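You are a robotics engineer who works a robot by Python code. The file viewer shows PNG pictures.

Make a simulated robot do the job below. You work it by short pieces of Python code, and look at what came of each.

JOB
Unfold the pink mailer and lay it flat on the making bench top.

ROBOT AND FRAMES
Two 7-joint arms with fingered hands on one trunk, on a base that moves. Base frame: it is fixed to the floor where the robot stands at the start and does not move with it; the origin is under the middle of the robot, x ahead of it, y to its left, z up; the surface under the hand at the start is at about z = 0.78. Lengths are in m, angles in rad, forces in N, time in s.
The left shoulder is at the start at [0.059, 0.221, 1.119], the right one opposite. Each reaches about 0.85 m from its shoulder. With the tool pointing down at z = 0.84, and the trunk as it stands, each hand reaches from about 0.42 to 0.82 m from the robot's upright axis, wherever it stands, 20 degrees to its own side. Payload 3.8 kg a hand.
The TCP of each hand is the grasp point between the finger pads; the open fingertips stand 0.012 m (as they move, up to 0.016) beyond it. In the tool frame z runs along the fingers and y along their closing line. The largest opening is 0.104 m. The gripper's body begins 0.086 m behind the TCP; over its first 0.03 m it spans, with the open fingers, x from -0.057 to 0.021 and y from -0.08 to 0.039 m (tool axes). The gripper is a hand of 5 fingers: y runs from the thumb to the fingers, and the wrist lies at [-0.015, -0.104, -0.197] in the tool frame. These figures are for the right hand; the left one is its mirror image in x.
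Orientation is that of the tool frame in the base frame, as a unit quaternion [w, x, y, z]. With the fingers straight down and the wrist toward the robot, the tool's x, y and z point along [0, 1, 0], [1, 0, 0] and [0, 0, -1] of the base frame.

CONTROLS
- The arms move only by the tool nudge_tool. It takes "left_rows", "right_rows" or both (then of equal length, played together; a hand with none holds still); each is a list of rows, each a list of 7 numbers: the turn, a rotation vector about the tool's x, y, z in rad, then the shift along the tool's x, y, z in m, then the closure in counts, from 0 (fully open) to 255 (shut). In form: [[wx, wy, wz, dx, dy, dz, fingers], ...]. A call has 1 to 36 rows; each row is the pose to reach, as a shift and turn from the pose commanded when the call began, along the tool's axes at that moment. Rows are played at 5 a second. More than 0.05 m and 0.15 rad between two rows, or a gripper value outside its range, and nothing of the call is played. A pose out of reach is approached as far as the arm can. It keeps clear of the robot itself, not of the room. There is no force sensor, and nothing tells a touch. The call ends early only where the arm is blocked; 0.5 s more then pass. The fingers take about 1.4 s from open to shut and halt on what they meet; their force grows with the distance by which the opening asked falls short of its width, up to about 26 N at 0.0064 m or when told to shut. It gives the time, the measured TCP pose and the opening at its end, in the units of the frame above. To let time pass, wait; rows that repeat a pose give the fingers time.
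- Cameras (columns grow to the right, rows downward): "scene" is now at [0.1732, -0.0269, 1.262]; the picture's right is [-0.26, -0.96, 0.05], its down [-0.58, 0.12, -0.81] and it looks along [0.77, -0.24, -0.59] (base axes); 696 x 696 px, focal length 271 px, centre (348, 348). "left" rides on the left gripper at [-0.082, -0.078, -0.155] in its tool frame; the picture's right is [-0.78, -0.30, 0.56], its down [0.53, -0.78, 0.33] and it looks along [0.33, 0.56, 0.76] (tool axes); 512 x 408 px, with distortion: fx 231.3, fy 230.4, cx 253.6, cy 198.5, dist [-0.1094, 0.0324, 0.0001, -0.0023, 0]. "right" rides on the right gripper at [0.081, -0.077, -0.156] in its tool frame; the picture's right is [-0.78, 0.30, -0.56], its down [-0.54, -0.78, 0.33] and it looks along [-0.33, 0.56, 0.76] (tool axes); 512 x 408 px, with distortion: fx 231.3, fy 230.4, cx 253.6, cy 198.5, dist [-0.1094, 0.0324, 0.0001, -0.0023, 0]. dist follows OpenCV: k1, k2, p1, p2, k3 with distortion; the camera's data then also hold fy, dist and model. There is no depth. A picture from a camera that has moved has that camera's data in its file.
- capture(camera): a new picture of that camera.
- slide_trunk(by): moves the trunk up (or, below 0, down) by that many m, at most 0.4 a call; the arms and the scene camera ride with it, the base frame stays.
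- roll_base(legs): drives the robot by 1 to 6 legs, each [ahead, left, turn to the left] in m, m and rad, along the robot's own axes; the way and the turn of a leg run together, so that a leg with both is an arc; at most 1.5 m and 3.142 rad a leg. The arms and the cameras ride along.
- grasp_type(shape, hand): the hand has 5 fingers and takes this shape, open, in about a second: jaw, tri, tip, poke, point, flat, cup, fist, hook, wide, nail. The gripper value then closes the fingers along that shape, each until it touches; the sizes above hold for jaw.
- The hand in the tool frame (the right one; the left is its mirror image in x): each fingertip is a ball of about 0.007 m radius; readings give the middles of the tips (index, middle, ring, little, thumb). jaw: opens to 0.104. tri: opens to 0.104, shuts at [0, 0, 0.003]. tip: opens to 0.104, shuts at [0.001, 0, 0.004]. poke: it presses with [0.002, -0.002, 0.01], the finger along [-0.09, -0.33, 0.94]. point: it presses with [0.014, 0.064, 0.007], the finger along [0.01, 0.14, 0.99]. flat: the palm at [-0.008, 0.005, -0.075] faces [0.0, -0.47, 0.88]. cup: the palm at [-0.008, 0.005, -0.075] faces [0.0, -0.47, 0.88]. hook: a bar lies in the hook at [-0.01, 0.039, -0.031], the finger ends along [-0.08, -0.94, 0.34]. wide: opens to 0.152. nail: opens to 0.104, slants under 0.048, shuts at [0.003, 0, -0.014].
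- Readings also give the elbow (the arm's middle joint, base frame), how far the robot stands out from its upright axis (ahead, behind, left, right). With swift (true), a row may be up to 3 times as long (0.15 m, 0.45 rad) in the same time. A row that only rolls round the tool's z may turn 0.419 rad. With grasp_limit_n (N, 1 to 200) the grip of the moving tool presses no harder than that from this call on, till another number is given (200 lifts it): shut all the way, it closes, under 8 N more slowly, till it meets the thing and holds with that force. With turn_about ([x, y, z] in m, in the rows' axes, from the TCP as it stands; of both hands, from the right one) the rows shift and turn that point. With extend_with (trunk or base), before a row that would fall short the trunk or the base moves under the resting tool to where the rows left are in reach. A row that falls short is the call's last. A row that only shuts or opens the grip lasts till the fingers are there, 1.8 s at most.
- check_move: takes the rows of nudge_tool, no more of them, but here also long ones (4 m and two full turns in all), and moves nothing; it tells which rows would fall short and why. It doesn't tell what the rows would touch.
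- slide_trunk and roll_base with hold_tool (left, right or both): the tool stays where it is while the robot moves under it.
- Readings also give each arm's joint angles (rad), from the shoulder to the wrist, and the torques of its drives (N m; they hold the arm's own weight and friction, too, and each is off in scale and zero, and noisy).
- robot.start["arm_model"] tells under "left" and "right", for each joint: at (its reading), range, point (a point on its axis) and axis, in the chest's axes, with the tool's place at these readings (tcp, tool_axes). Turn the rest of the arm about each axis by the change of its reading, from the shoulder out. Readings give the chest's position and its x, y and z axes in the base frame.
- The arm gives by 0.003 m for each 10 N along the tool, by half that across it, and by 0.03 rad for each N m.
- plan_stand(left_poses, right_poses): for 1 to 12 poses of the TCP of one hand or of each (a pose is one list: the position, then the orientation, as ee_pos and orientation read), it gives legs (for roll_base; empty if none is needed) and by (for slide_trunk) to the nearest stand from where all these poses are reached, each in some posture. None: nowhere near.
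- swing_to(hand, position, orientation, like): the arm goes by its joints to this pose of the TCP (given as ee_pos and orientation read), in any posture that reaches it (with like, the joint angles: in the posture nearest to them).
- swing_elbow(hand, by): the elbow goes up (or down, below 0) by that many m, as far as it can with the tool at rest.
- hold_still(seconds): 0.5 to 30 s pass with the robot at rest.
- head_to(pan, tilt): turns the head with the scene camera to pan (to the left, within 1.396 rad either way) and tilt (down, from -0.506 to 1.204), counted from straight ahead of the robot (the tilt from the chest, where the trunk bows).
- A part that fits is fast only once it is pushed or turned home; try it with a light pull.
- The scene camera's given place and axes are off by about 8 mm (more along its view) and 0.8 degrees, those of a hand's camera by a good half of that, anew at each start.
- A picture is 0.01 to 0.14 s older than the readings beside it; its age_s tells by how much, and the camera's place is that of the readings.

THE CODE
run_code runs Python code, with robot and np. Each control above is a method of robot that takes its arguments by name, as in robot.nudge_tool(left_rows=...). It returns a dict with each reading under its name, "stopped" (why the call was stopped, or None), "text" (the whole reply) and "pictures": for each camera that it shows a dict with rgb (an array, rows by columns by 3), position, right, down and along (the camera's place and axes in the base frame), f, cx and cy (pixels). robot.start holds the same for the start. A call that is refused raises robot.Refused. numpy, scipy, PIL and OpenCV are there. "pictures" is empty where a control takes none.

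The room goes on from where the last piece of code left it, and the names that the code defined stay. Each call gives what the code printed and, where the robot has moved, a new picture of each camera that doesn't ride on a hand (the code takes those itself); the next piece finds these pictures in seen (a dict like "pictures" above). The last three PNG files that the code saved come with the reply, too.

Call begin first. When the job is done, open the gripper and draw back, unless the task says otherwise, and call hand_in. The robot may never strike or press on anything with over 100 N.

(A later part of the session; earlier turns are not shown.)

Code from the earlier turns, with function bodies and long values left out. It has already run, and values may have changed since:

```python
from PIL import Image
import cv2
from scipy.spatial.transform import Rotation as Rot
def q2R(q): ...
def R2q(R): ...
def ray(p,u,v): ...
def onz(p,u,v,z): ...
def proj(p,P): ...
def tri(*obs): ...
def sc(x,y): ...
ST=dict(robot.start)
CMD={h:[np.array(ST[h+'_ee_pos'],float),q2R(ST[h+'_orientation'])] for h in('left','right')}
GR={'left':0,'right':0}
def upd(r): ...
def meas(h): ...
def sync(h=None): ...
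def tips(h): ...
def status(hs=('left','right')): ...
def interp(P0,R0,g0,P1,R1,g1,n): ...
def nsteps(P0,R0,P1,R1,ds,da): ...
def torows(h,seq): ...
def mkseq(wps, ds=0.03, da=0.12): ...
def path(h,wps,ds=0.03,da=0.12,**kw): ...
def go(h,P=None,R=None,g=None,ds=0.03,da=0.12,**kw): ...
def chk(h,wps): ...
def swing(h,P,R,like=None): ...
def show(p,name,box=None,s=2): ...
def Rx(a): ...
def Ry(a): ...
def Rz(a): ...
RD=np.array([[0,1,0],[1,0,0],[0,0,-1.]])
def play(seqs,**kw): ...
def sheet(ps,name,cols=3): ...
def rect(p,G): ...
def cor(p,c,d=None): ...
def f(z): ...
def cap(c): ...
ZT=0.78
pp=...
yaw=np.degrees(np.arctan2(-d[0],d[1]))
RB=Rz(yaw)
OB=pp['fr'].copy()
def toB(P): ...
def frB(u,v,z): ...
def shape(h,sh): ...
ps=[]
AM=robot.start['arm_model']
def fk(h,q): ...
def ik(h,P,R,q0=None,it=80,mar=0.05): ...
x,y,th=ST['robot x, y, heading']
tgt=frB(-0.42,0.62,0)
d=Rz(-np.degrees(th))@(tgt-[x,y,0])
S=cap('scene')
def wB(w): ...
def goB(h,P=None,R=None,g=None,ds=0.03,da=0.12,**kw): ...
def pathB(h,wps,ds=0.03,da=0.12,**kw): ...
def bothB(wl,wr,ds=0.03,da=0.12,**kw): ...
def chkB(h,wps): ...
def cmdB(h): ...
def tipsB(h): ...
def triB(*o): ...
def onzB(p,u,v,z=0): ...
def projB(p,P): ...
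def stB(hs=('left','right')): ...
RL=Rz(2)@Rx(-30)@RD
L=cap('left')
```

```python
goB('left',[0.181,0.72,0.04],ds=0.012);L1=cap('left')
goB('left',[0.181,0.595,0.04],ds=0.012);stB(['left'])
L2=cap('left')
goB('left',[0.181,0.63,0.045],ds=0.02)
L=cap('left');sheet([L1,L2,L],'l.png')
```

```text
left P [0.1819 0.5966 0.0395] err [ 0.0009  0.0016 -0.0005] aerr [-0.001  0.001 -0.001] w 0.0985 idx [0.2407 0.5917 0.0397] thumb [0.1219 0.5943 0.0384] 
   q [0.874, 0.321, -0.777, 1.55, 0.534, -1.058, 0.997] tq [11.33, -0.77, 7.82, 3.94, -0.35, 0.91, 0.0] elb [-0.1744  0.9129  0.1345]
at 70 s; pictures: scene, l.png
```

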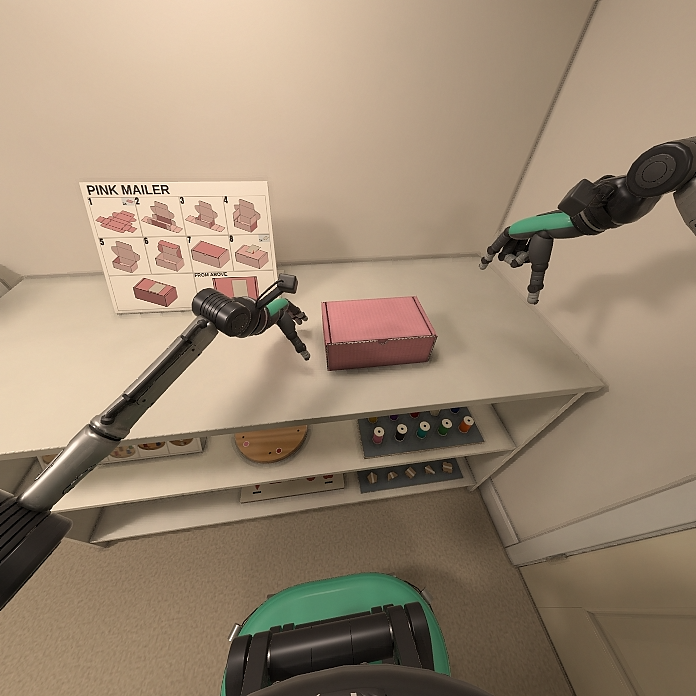

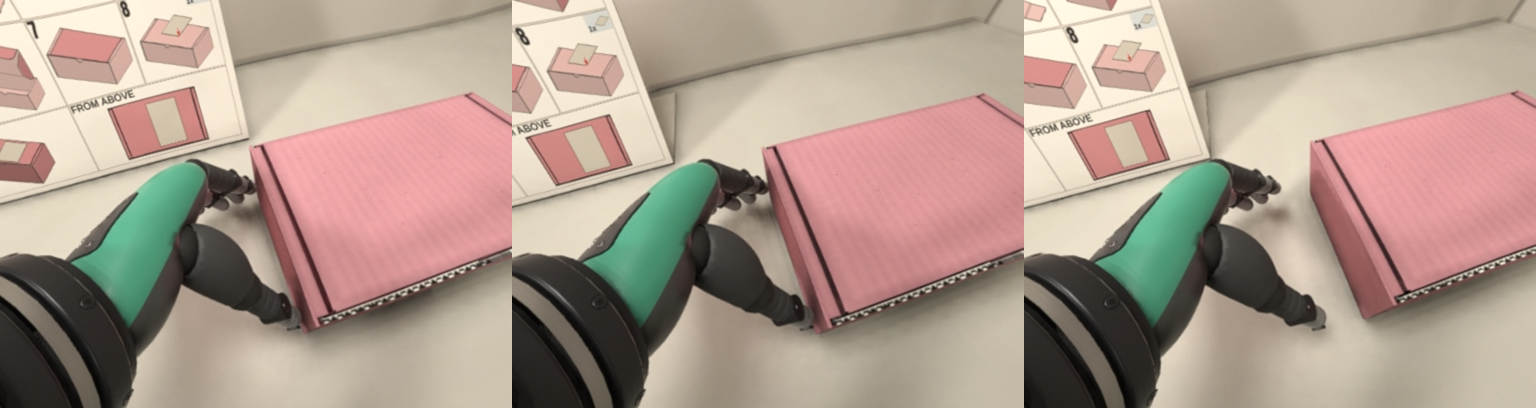

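```python
RR=Ry(-40)@RD
print(chkB('right',[([0.16,0.42,0.18],RR),([0.16,0.42,0.14],RR)]))
pathB('right',[([0.16,0.42,0.2],RR),([0.16,0.42,0.14],RR)]);stB(['right'])
A1=cap('right');show(A1,'a.png',s=3)
goB('right',[0.16,0.50,0.14],Rz(-10)@Ry(-30)@RD);A2=cap('right');show(A2,'b.png',s=3)
```

```text
every row is in reach
right P [0.1576 0.4233 0.1415] err [-0.0024  0.0033  0.0015] aerr [-0.002  0.     0.002] w 0.092 idx [0.203  0.4224 0.1775] thumb [0.1143 0.4224 0.102 ] 
   q [0.45, 0.78, -0.48, 2.166, -0.122, -0.948, 0.953] tq [7.37, 4.58, 5.81, 6.86, -0.83, 0.51, -0.18] elb [-0.2926  0.2015  0.1371]
at 77 s; pictures: scene, a.png, b.png
```

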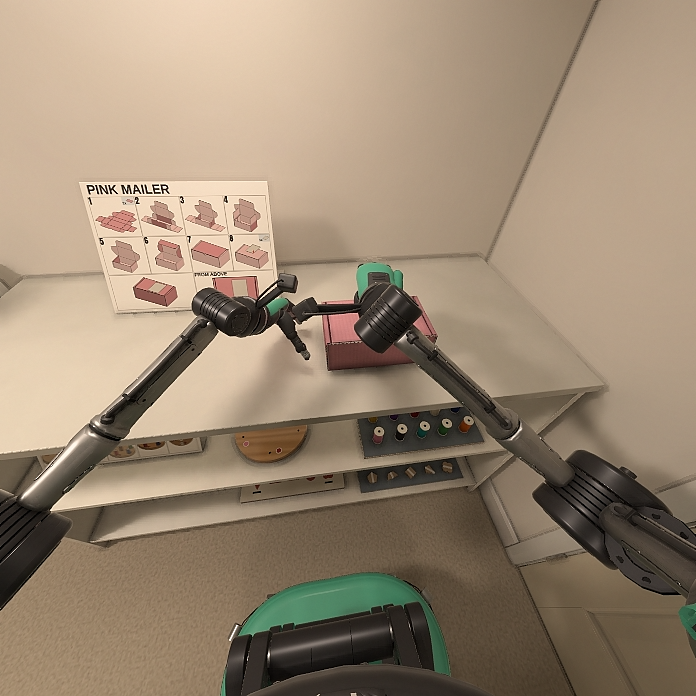

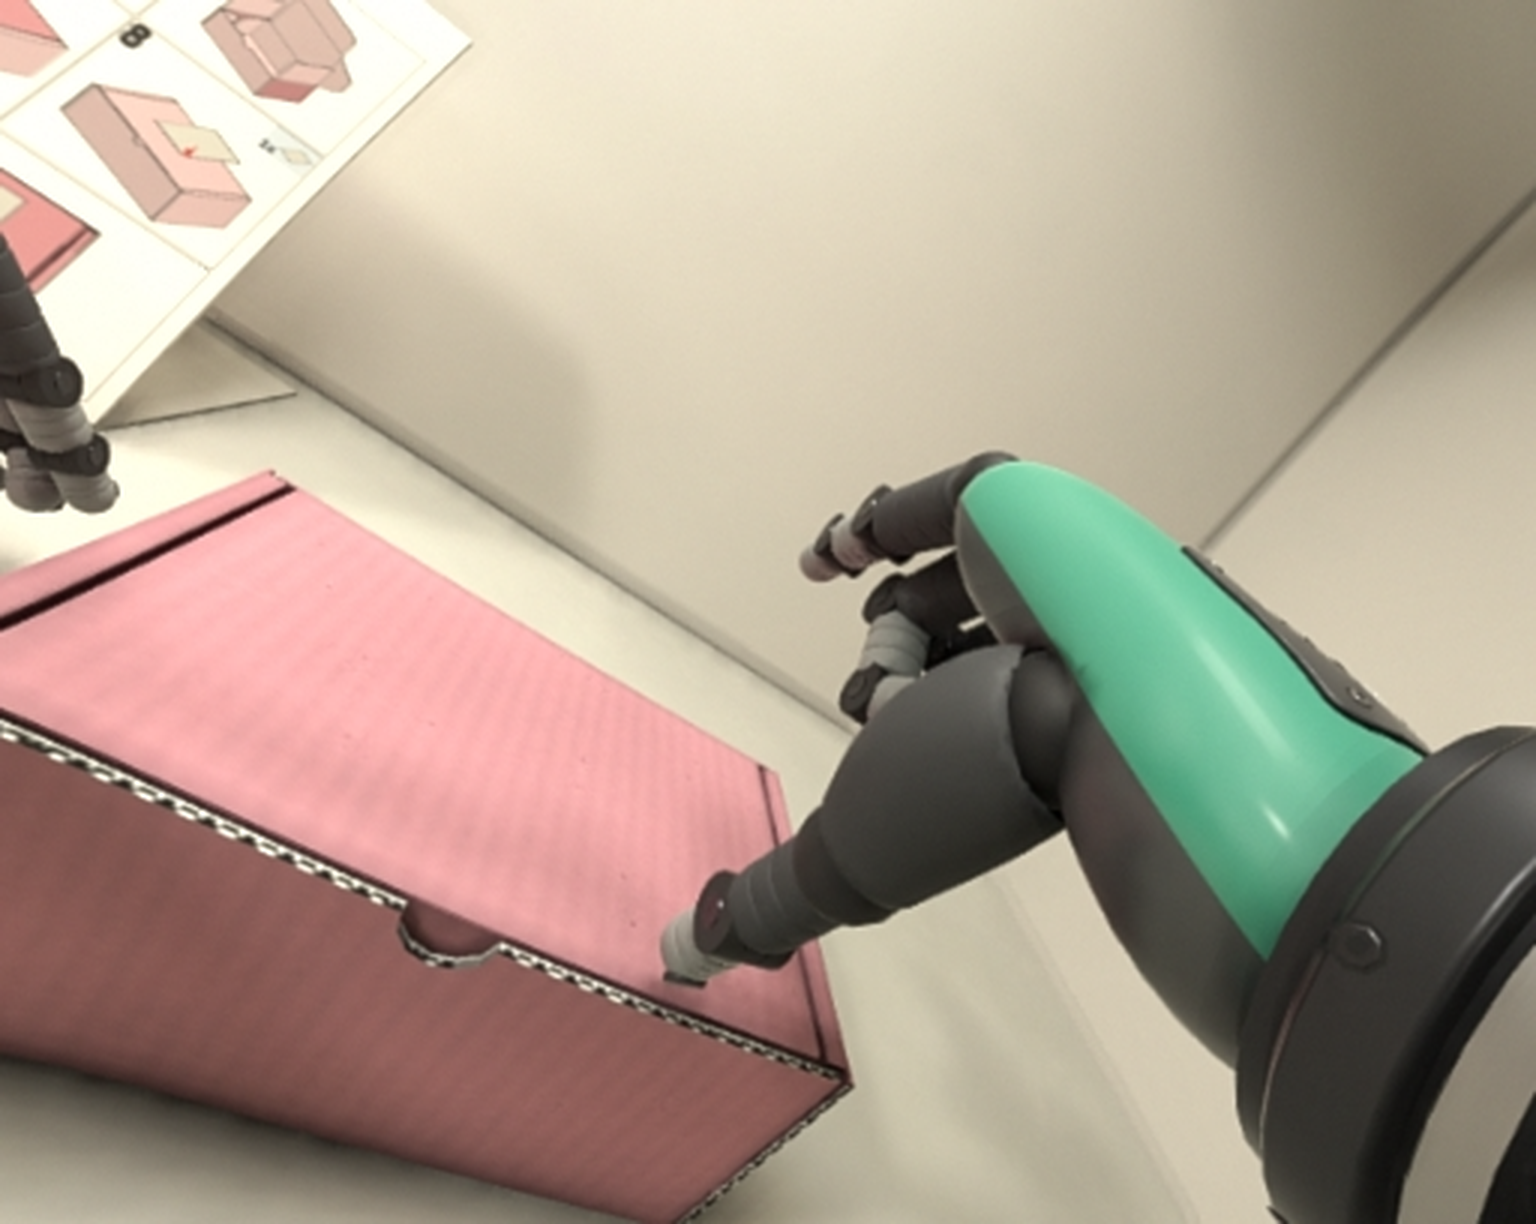

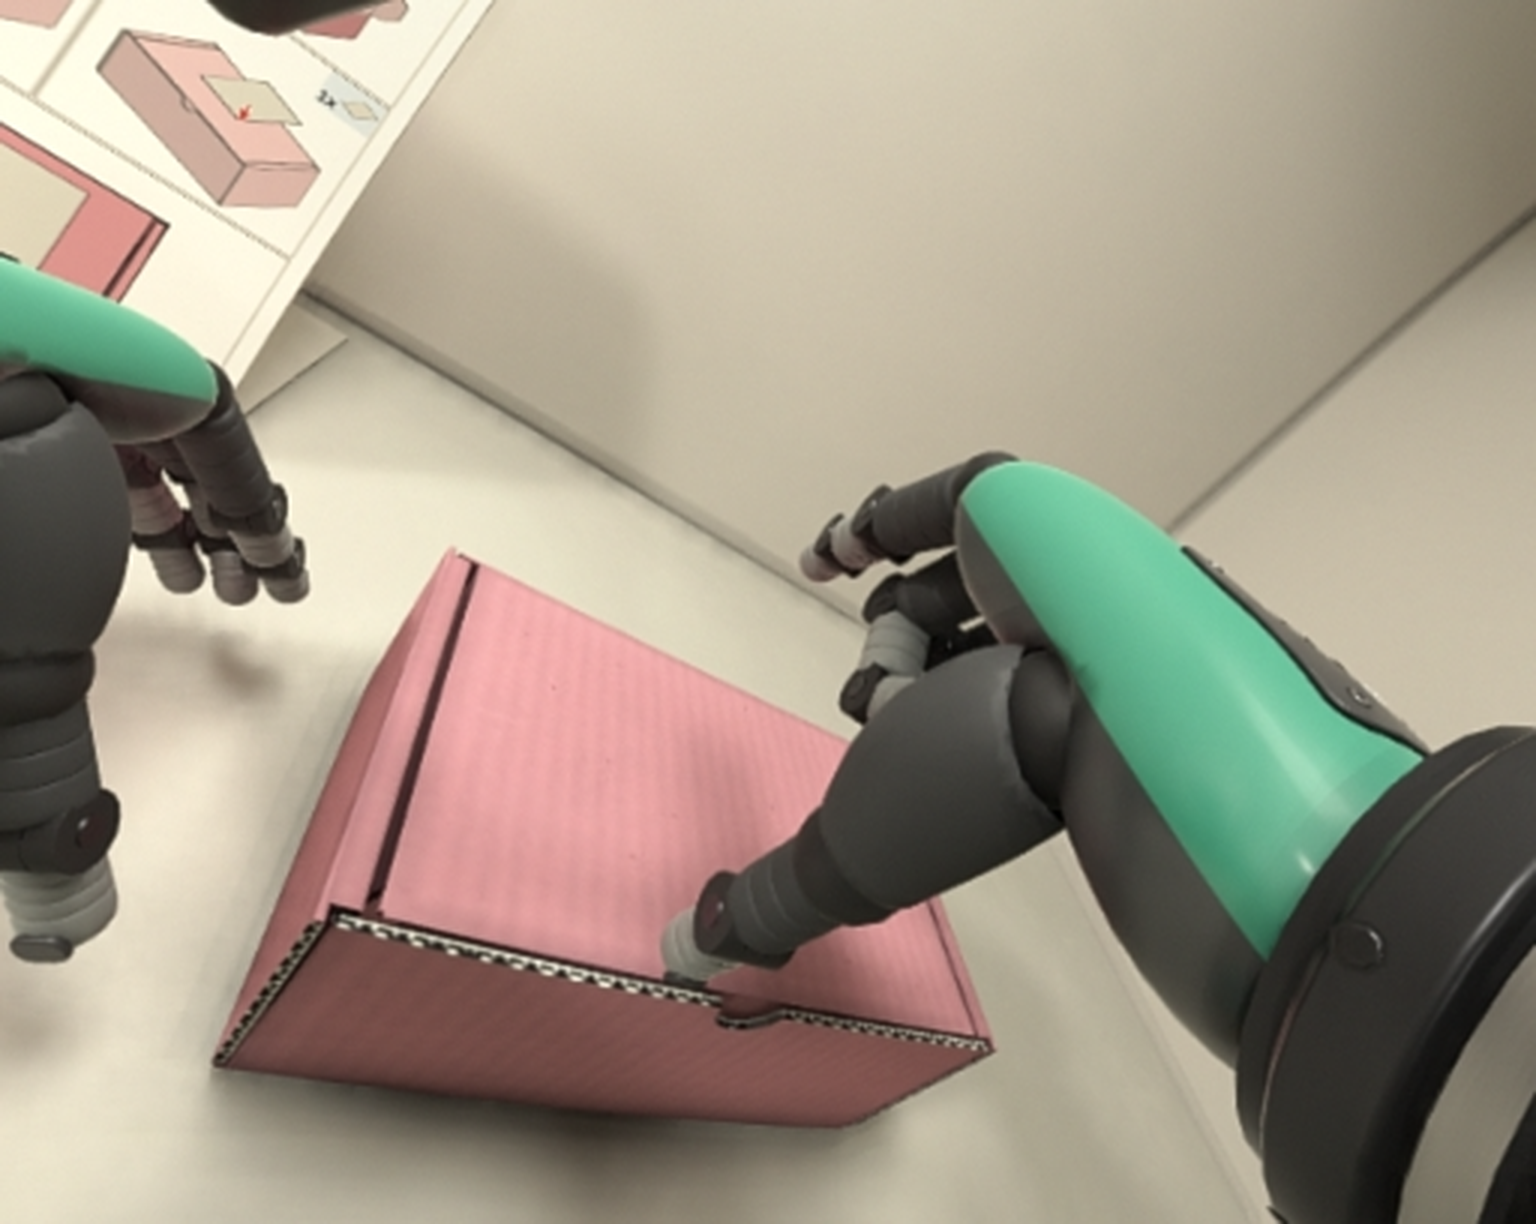

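```python
def o(p,x,y,s=3,box=(0,0)): return (p,box[0]+(x+.5)/s-.5,box[1]+(y+.5)/s-.5)
print('notchL',triB(o(A1,402,908),o(A2,718,1003)))
print('notchR',triB(o(A1,499,951),o(A2,780,1017)))
print('FRtop',triB(o(A1,851,1085),o(A2,994,1051)))
print('BLtop',triB(o(A1,271,470),o(A2,451,547),(L,1310-1024,141)))
print('lidBL',triB(o(A1,295,487),o(A2,479,565)))
print('FLtop',triB(o(A2,329,912),(L,1396-1024,301)))
print('FLbot',onzB(*o(A2,213,1066)),onzB(L,1367-1024,319),'FRbot',onzB(*o(A2,845,1127)))
def rectB(p,O,ex,ey,nx,ny,res):
    gx,gy=np.meshgrid(np.arange(nx)*res,np.arange(ny)*res)
    G=np.array(O)+gx[...,None]*np.array(ex)+gy[...,None]*np.array(ey)
    return rect(p,OB+G@RB.T)[0]
u0=0.111
im=np.vstack([rectB(p,[u0,0.52,0.1],[0,-1,0],[0,0,-1],1000,400,0.0001) for p in(A1,A2)])
for k in range(0,1000,100): im[:,k]=(0,0,255)
for k in range(0,800,100): im[k]=(0,0,255)
Image.fromarray(im).save('a.png')
```

```text
notchL (array([0.1123, 0.4789, 0.0801]), array([0.0005, 0.0005]))
notchR (array([0.1115, 0.4563, 0.0802]), array([0.0003, 0.0003]))
FRtop (array([0.1098, 0.353 , 0.0818]), array([0.0004, 0.0004]))
BLtop (array([0.2523, 0.583 , 0.0814]), array([0.0005, 0.0016, 0.0017]))
lidBL (array([0.2496, 0.5719, 0.0827]), array([0.0007, 0.0007]))
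FLtop (array([0.1107, 0.5831, 0.0857]), array([0.0017, 0.0017]))
FLbot [0.1118 0.5822 0.    ] [0.1085 0.5815 0.    ] FRbot [0.1114 0.351  0.    ]
at 77 s; pictures: a.png
```

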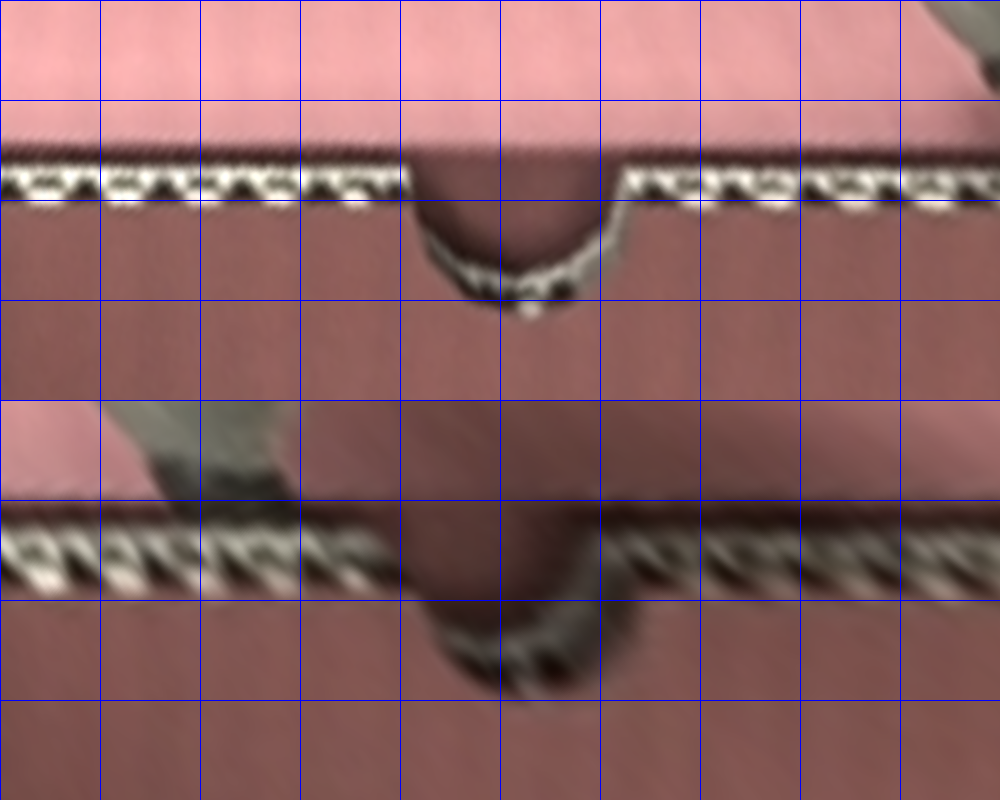

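```python
goB('right',[0.12,0.46,0.15],RR)
RL=Rx(-72)@RD
print(chkB('left',[([0.181,0.66,0.08],RL),([0.181,0.56,0.055],RL)]))
goB('left',[0.181,0.65,0.075],RL);shape('left','wide')
goB('left',[0.182,0.585,0.058],ds=0.02);stB();print(tipsB('left'))
L=cap('left');show(L,'l.png');R=cap('right');show(R,'r.png')
```

```text
every row is in reach
wide 0.1484 [[-0.0061, 0.0824, -0.0133], [0.0118, 0.0804, -0.0105], [0.0284, 0.0809, -0.0151], [0.0452, 0.0751, -0.0354], [0.0013, -0.0828, -0.0142]]
left P [0.1839 0.5855 0.0588] err [0.0019 0.0005 0.0008] aerr [0.    0.003 0.001] w 0.1514 idx [0.2652 0.5973 0.0683] thumb [0.1012 0.6001 0.0642] 
   q [0.639, 0.302, -0.543, 1.414, 1.354, -0.56, 0.475] tq [9.96, 0.3, 6.46, 4.45, 0.08, 0.76, -0.09] elb [-0.222   0.9112  0.0959]
right P [0.1165 0.4601 0.1521] err [-0.0035  0.0001  0.0021] aerr [-0.001  0.002  0.001] w 0.092 idx [0.1621 0.4592 0.1881] thumb [0.0732 0.4593 0.1127] 
   q [0.438, 0.75, -0.553, 2.307, -0.211, -1.101, 0.979] tq [6.1, 3.66, 4.61, 6.87, -1.05, 0.63, -0.1] elb [-0.2927  0.2088  0.1272]
[[0.2652 0.5973 0.0683]
 [0.2682 0.6007 0.0521]
 [0.2669 0.6106 0.0371]
 [0.2595 0.6331 0.0266]
 [0.1012 0.6001 0.0642]]
at 86 s; pictures: scene, l.png, r.png
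```

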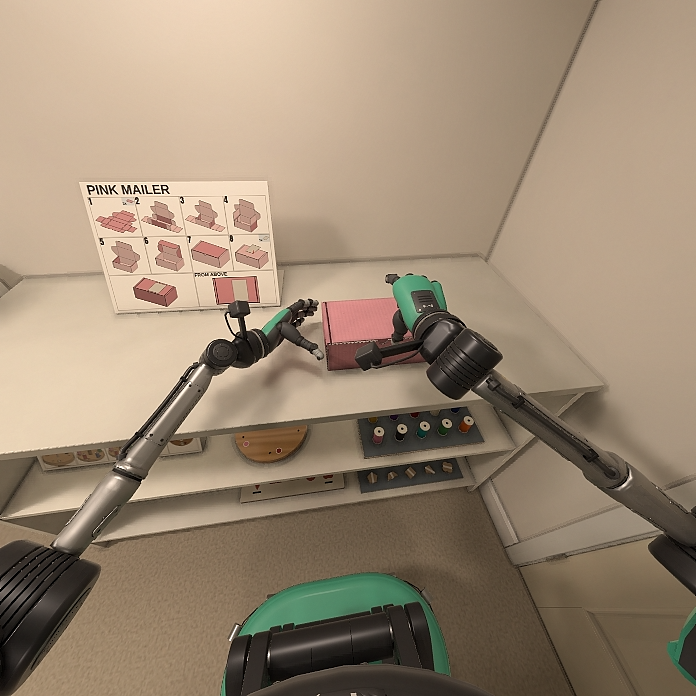

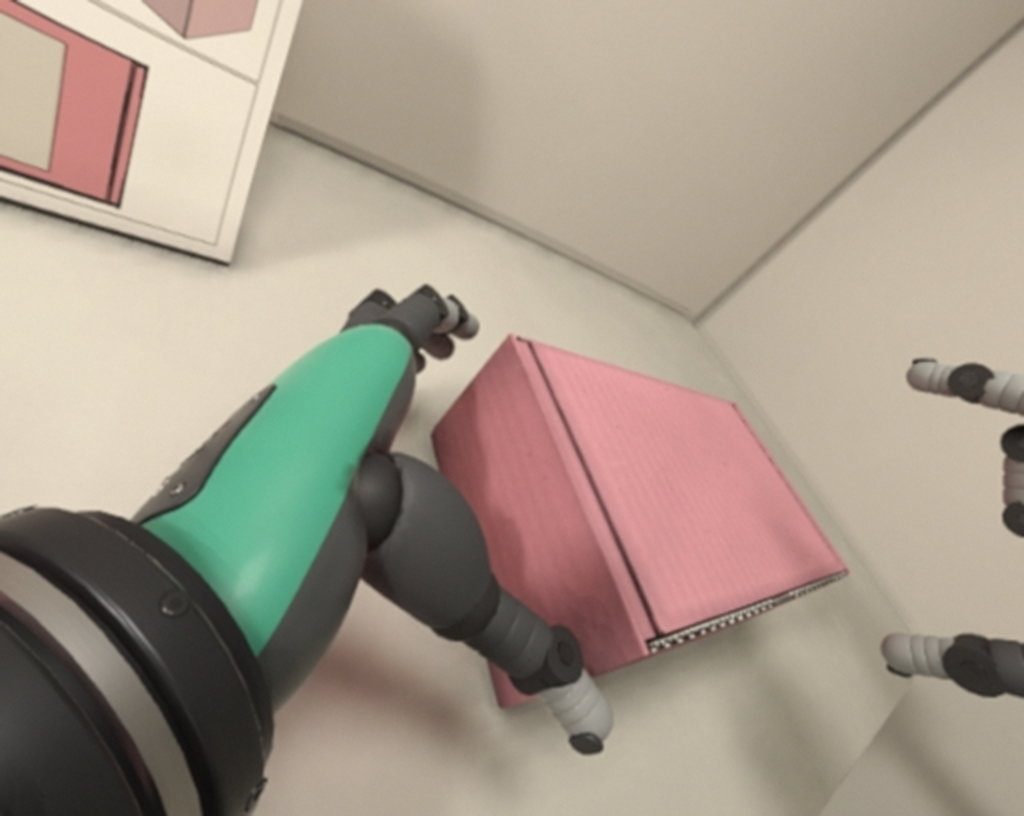

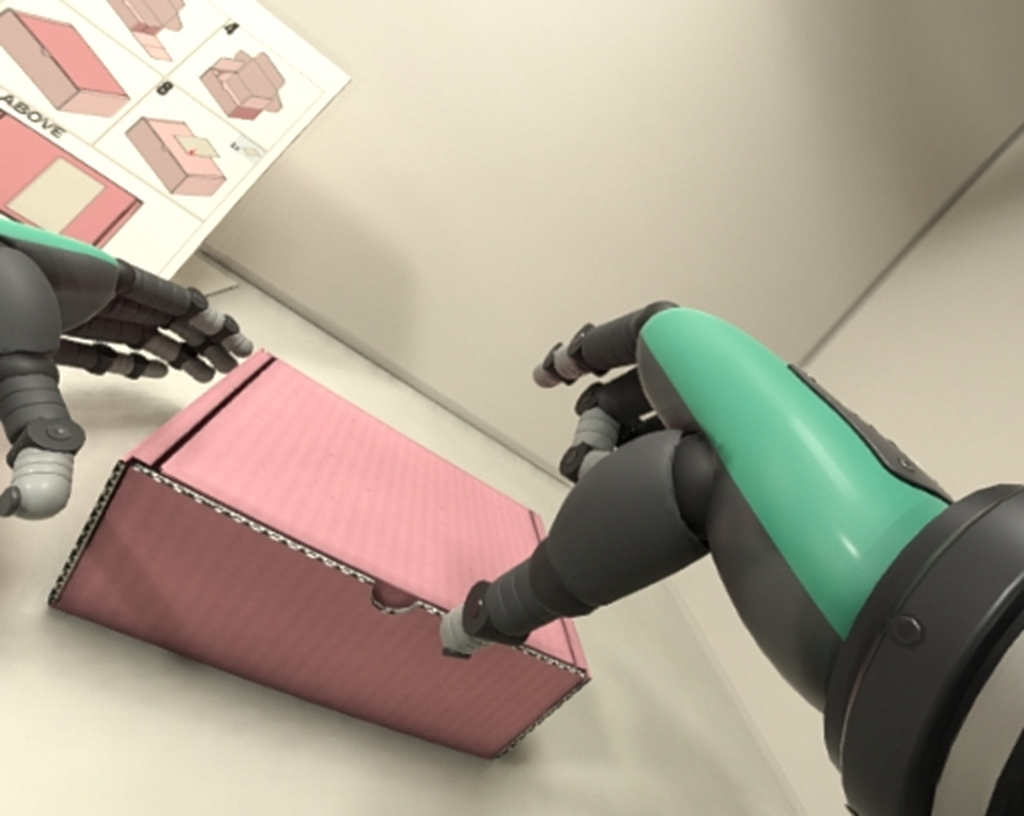

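```python
RL=Rx(-25)@RD
pathB('left',[([0.182,0.63,0.09],),([0.182,0.62,0.13],RL)]);shape('left','tip')
upd(robot.hold_still(seconds=0.5))
goB('left',[0.181,0.581,0.10],ds=0.015);stB(['left'])
R=cap('right');show(R,'r.png');L=cap('left');show(L,'l.png')
```

```text
tip 0.099 [[0.0002, 0.0554, 0.0028], [0.0091, -0.0026, -0.0426], [0.0266, -0.007, -0.0503], [0.0367, -0.0091, -0.0561], [-0.0012, -0.0608, 0.0003]]
left P [0.1785 0.582  0.1006] err [-0.0025  0.001   0.0006] aerr [-0.003  0.003  0.002] w 0.1 idx [0.2325 0.5804 0.0964] thumb [0.1196 0.5809 0.0991] 
   q [1.061, 0.312, -0.862, 1.574, 0.6, -1.229, 1.038] tq [11.26, -0.44, 7.9, 2.75, -0.41, 0.89, -0.06] elb [-0.1398  0.9069  0.1742]
at 94 s; pictures: scene, r.png, l.png
```

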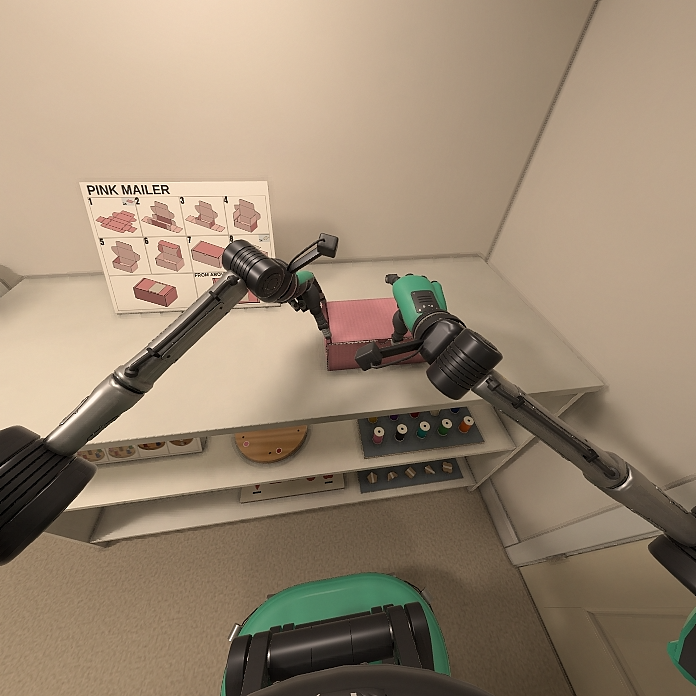

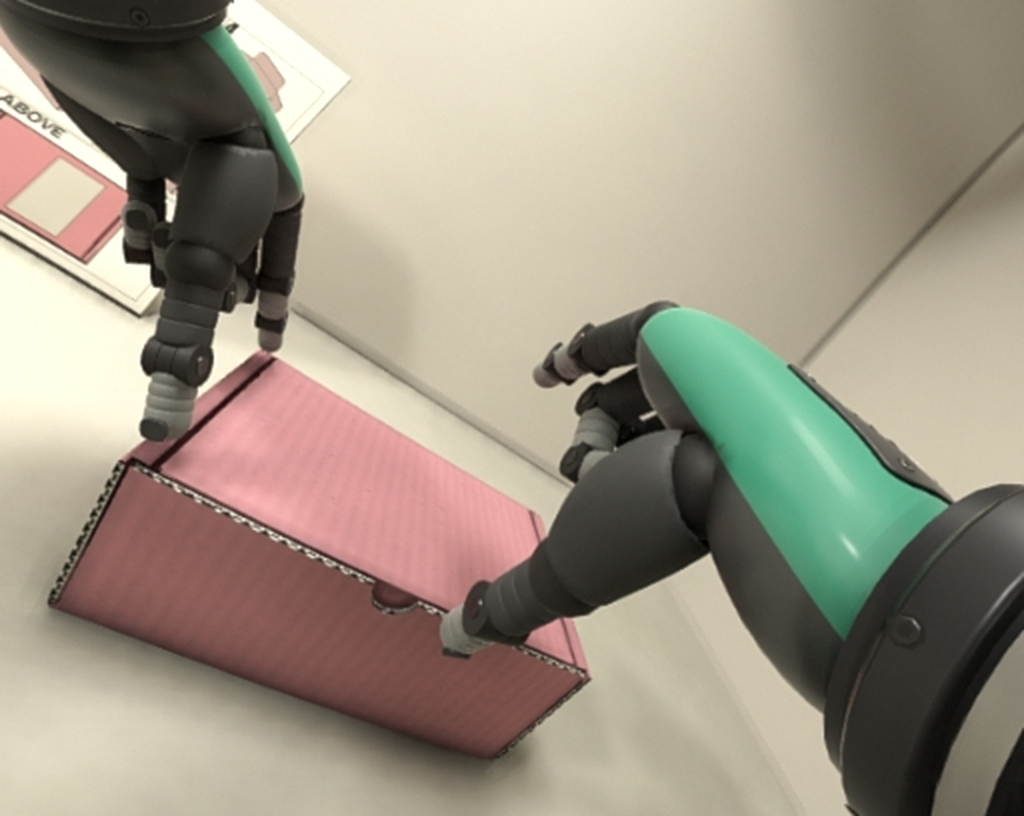

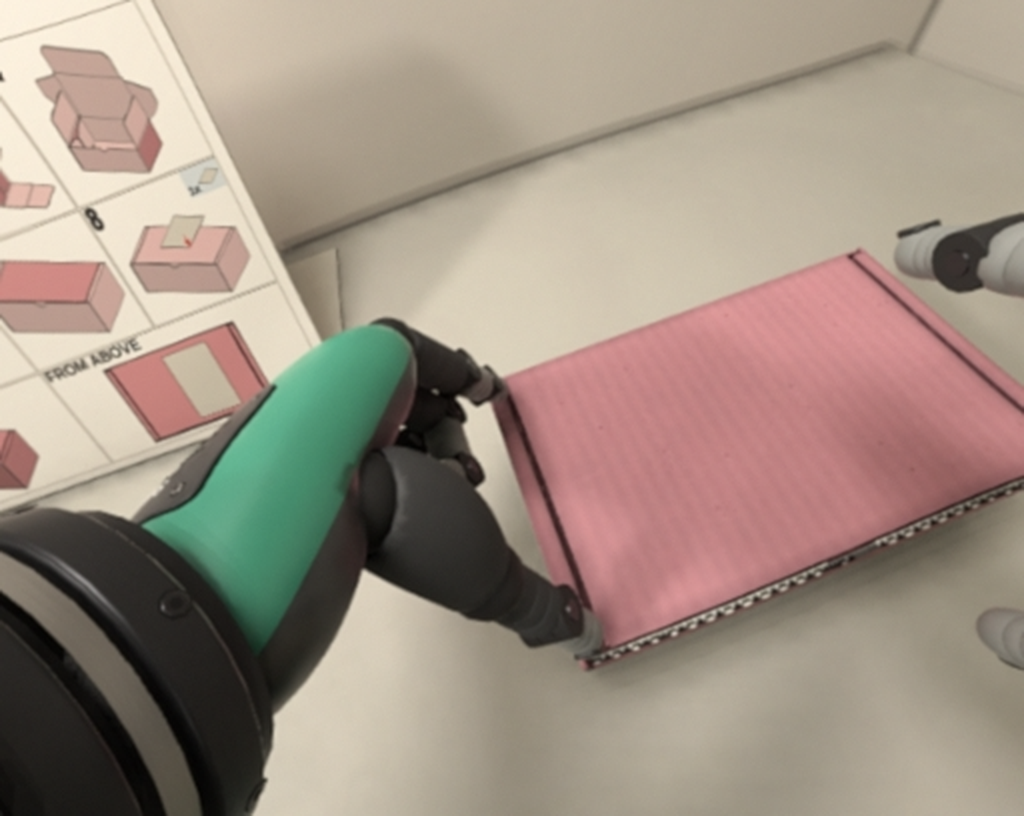

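```python
T0={}
def tare(h): T0[h]=np.array(ST[h+'_joint torques'])
def force(h,pt=None):
    p,r,pts,axs=fk(h,ST[h+'_joint angles'])
    if pt is not None: p=frB(*pt)
    J=np.cross(axs,p-pts);w=np.array([1,1,1,1,3,3,3.])
    return np.round(RB.T@np.linalg.lstsq(J*w[:,None],(np.array(ST[h+'_joint torques'])-T0[h])*w,rcond=None)[0],1)
def rel(h,d,R=None,g=None,ds=0.01,**kw): return goB(h,cmdB(h)[0]+np.array(d),R,g,ds=ds,**kw)
def brief(h):
    t=tipsB(h);P,R=meas(h);print(h[0],'cmd',cmdB(h)[0],'err',RB.T@(P-CMD[h][0]),'idx',t[0],'th',t[4],'F',force(h) if h in T0 else None)
goB('left',[0.186,0.579,0.097],Ry(-1)@RL);tare('left');brief('left')
for i in range(6):
    rel('left',[0,0,-0.002]);brief('left')
R=cap('right');show(R,'r.png',box=(0,100,256,304),s=4)
```

```text
l cmd [0.186 0.579 0.097] err [-0.0015  0.0002  0.0005] idx [0.2385 0.5775 0.0941] th [0.1256 0.5781 0.0952] F [0. 0. 0.]
l cmd [0.186 0.579 0.095] err [-0.      0.0016  0.0012] idx [0.24   0.579  0.0928] th [0.1271 0.5795 0.0938] F [-0.2 -0.5 -0.1]
l cmd [0.186 0.579 0.093] err [-0.0015 -0.0002  0.0014] idx [0.2385 0.5772 0.091 ] th [0.1256 0.5777 0.092 ] F [-0.  -0.2  0.2]
l cmd [0.186 0.579 0.091] err [-0.0006  0.0002  0.0018] idx [0.2394 0.5776 0.0894] th [0.1253 0.5781 0.0903] F [-0.3 -0.3 -1.1]
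l cmd [0.186 0.579 0.089] err [0.0002 0.0001 0.003 ] idx [0.245  0.5786 0.0905] th [0.1266 0.5774 0.0908] F [-0.2 -1.2 -3.4]
l cmd [0.186 0.579 0.087] err [0.0001 0.0002 0.0049] idx [0.2449 0.5786 0.0904] th [0.1248 0.5783 0.0911] F [-0.9 -0.9 -5.8]
l cmd [0.186 0.579 0.085] err [-0.      0.0004  0.0065] idx [0.2448 0.5788 0.0897] th [0.1247 0.5786 0.0909] F [ 0.1 -1.1 -7.8]
at 101 s; pictures: scene, r.png
```

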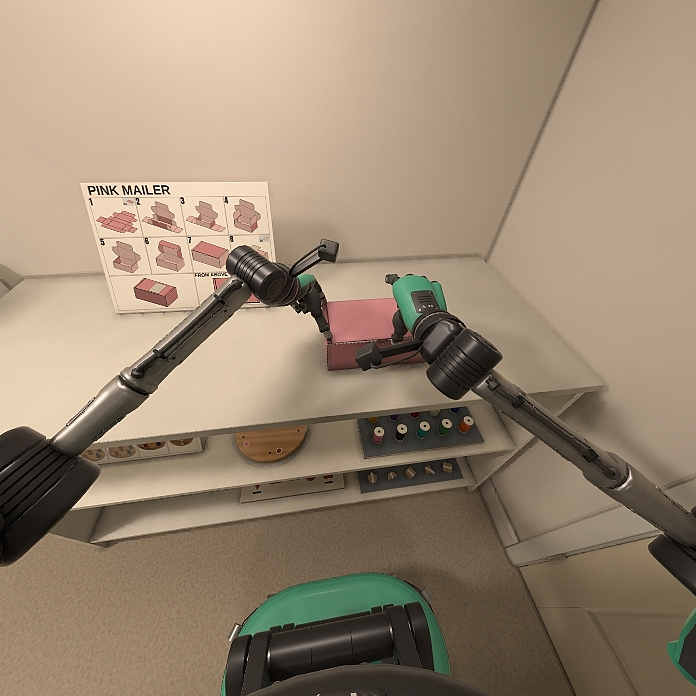

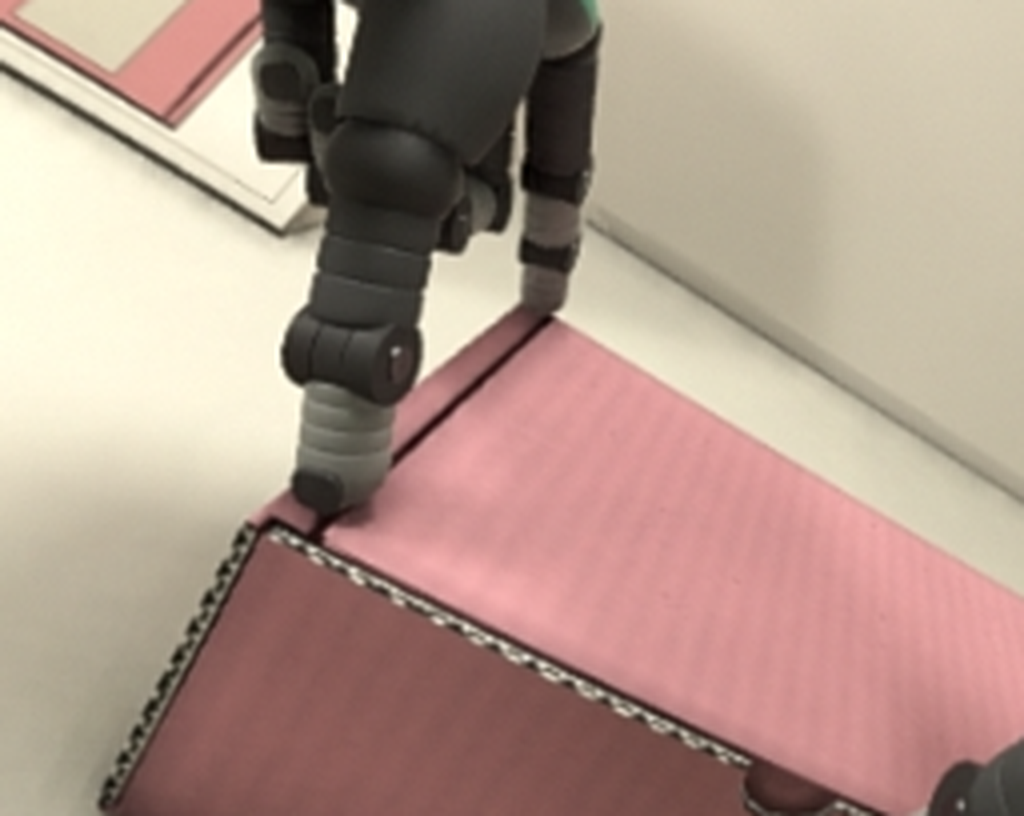

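```python
pathB('left',[([0.185,0.579,0.094],),([0.185,0.5805,0.094],),([0.185,0.5805,0.080],)],ds=0.004);brief('left')
def tipgo(h,k,T,R=None,ds=0.01,it=1,g=None):
    for _ in range(it):
        Rn=cmdB(h)[1] if R is None else R
        P,Rm=meas(h);off=RB.T@(P-CMD[h][0]) if _>0 else 0
        goB(h,np.array(T)-Rn@np.array(ST[h+'_fingertips'][k])-off,Rn,g,ds=ds)
tipgo('right',4,[0.085,0.4675,0.09],ds=0.015)
tipgo('right',4,[0.097,0.4675,0.078],it=2);tare('right');brief('right')
R=cap('right');show(R,'r.png',box=(130,230,330,400),s=6);L=cap('left');show(L,'l.png',box=(262,180,512,380),s=5)
```

```text
l cmd [0.185  0.5805 0.08  ] err [0.0002 0.0043 0.0121] idx [0.244  0.5841 0.0904] th [0.1292 0.5834 0.0904] F [  0.8  -6.6 -15. ]
r cmd [0.1412 0.4691 0.1148] err [-0.0026  0.0006  0.0018] idx [0.184  0.4687 0.1527] th [0.0955 0.469  0.077 ] F [0. 0. 0.]
at 109 s; pictures: scene, r.png, l.png
```

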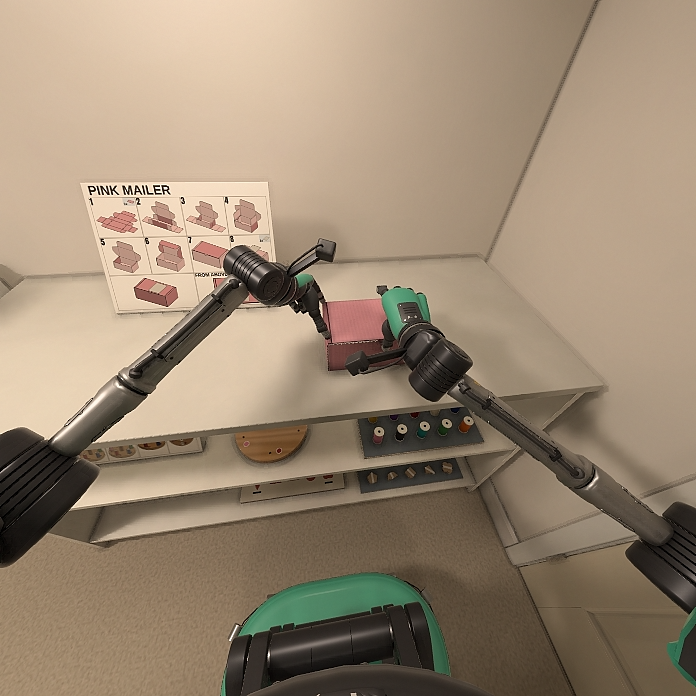

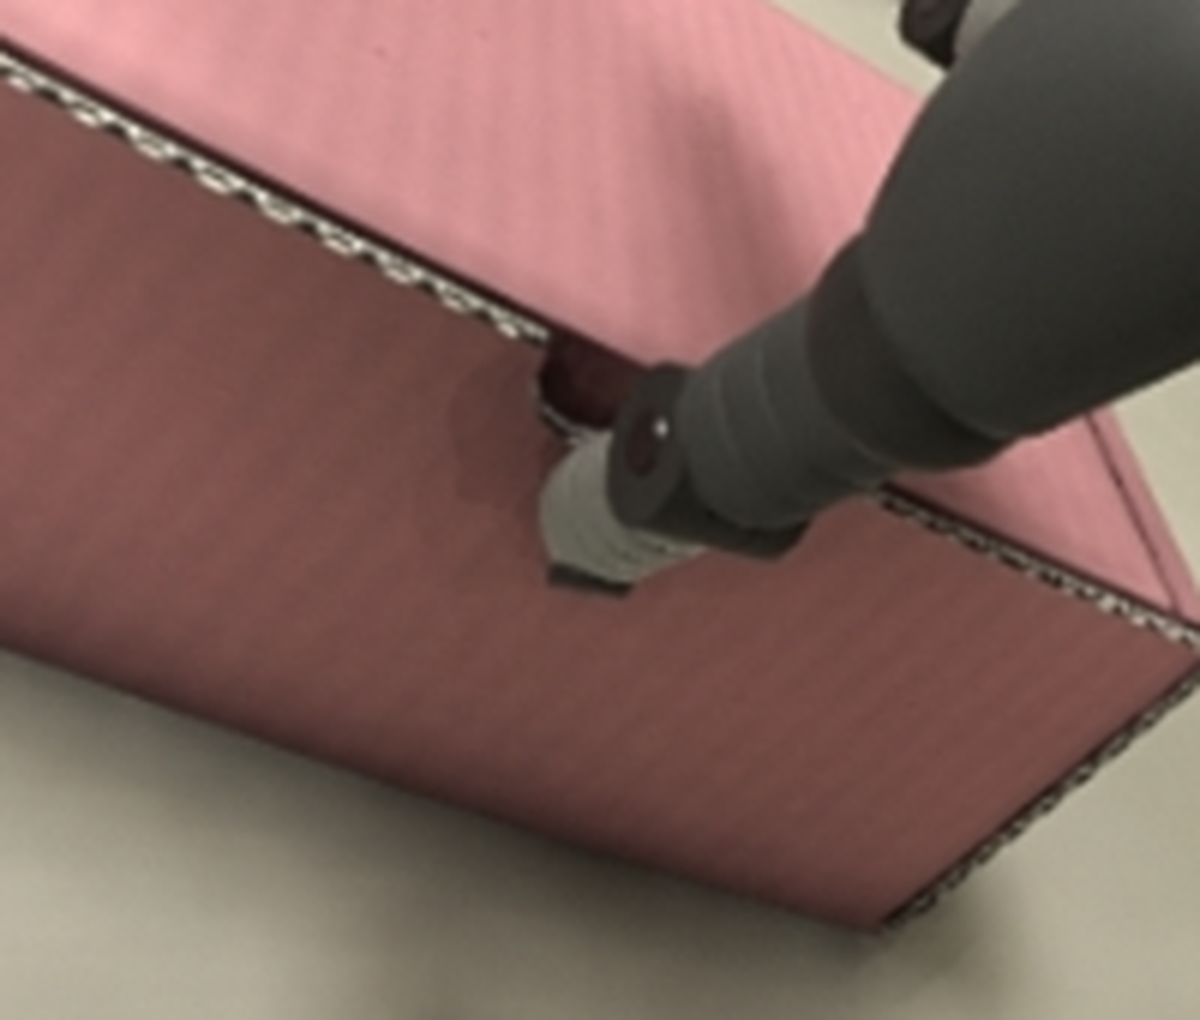

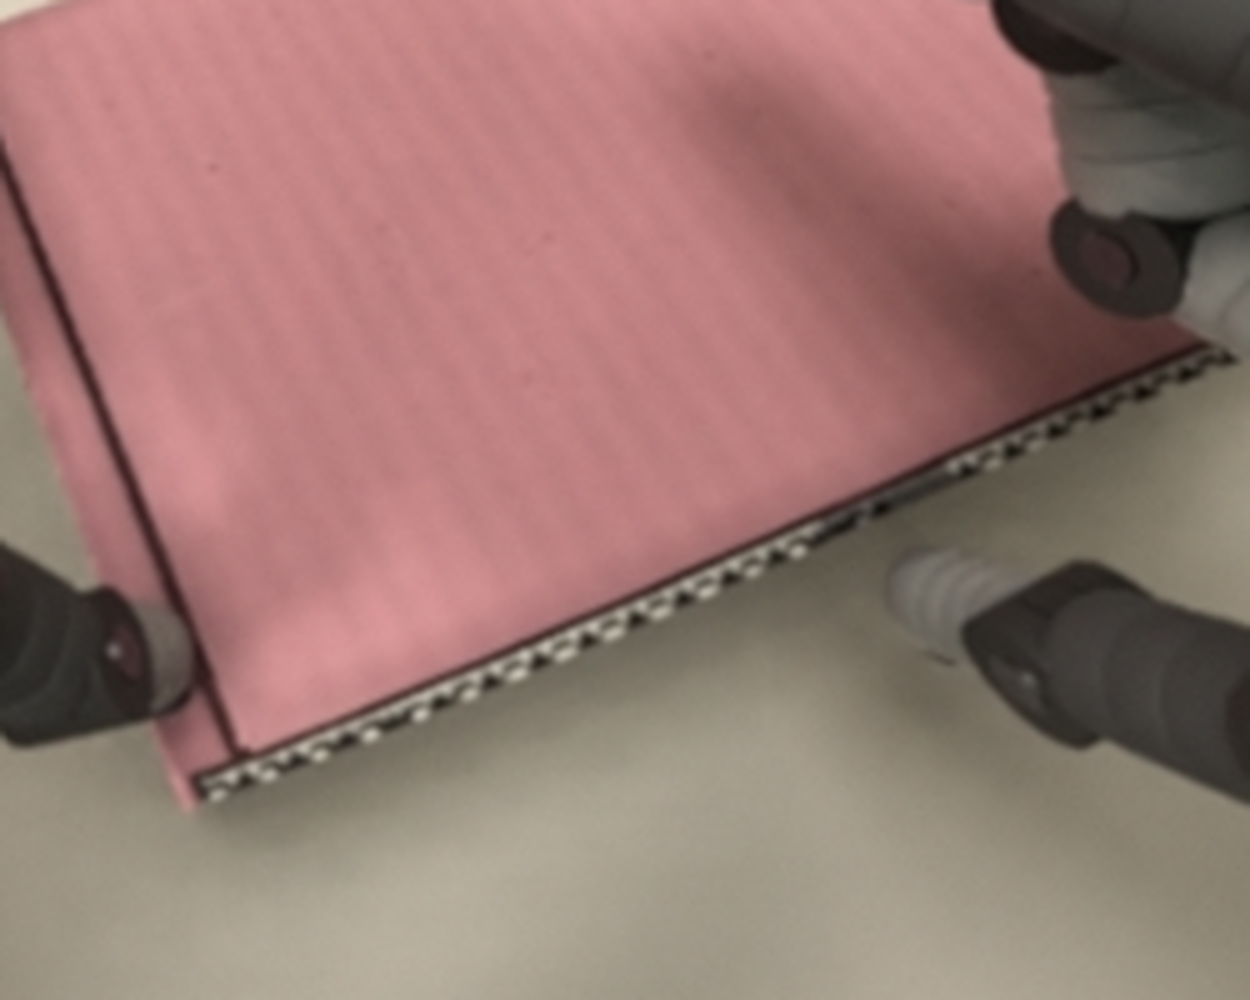

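```python
print('notchL',triB(o(R,545,338,6,(130,230)),o(L,812,548,5,(262,180))),onzB(*o(L,812,548,5,(262,180)),0.08),onzB(*o(L,952,472,5,(262,180)),0.08), onzB(*o(R,545,338,6,(130,230)),0.08))
print('thumb',triB(o(R,598,535,6,(130,230)),o(L,935,592,5,(262,180))))
rel('right',[0.004,-0.001,0.0005]);brief('right')
for i in range(5):
    rel('right',[0.002,0,0]);brief('right')
brief('left')
R=cap('right');show(R,'r.png',box=(130,230,330,400),s=6);L=cap('left');show(L,'l.png',box=(262,180,512,380),s=5)
```

```text
notchL (array([0.1079, 0.4834, 0.0835]), array([0.0021, 0.0021])) [0.1081 0.4839 0.08  ] [0.1094 0.458  0.08  ] [0.1135 0.4784 0.08  ]
thumb (array([0.0958, 0.4663, 0.0716]), array([0.0008, 0.0008]))
r cmd [0.1452 0.4681 0.1153] err [-0.0023 -0.0002  0.0015] idx [0.1884 0.4669 0.1529] th [0.0998 0.4672 0.0772] F [ 1.3  0.9 -0. ]
r cmd [0.1472 0.4681 0.1153] err [-0.0018  0.0013 -0.    ] idx [0.1909 0.4683 0.1514] th [0.1023 0.4687 0.0757] F [ 1.4  0.8 -0. ]
r cmd [0.1492 0.4681 0.1153] err [-0.0009 -0.     -0.0007] idx [0.1939 0.467  0.1506] th [0.1022 0.4678 0.0745] F [ 2.1  0.6 -0.6]
r cmd [0.1512 0.4681 0.1153] err [-0.0015  0.0008  0.0011] idx [0.1953 0.4678 0.1523] th [0.1035 0.4686 0.0764] F [ 3.5  0.4 -1. ]
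r cmd [0.1532 0.4681 0.1153] err [-0.0029 -0.0004 -0.0001] idx [0.1959 0.4667 0.151 ] th [0.1047 0.4675 0.0757] F [ 4.3  0.1 -1.5]
r cmd [0.1552 0.4681 0.1153] err [-0.0032  0.0002  0.0002] idx [0.1977 0.4674 0.1513] th [0.1065 0.468  0.076 ] F [ 4.4  1.  -1.7]
l cmd [0.185  0.5805 0.08  ] err [-0.      0.0017  0.0122] idx [0.2434 0.5816 0.0903] th [0.1288 0.581  0.0911] F [  1.5  -5.  -14.1]
at 116 s; pictures: scene, r.png, l.png
```

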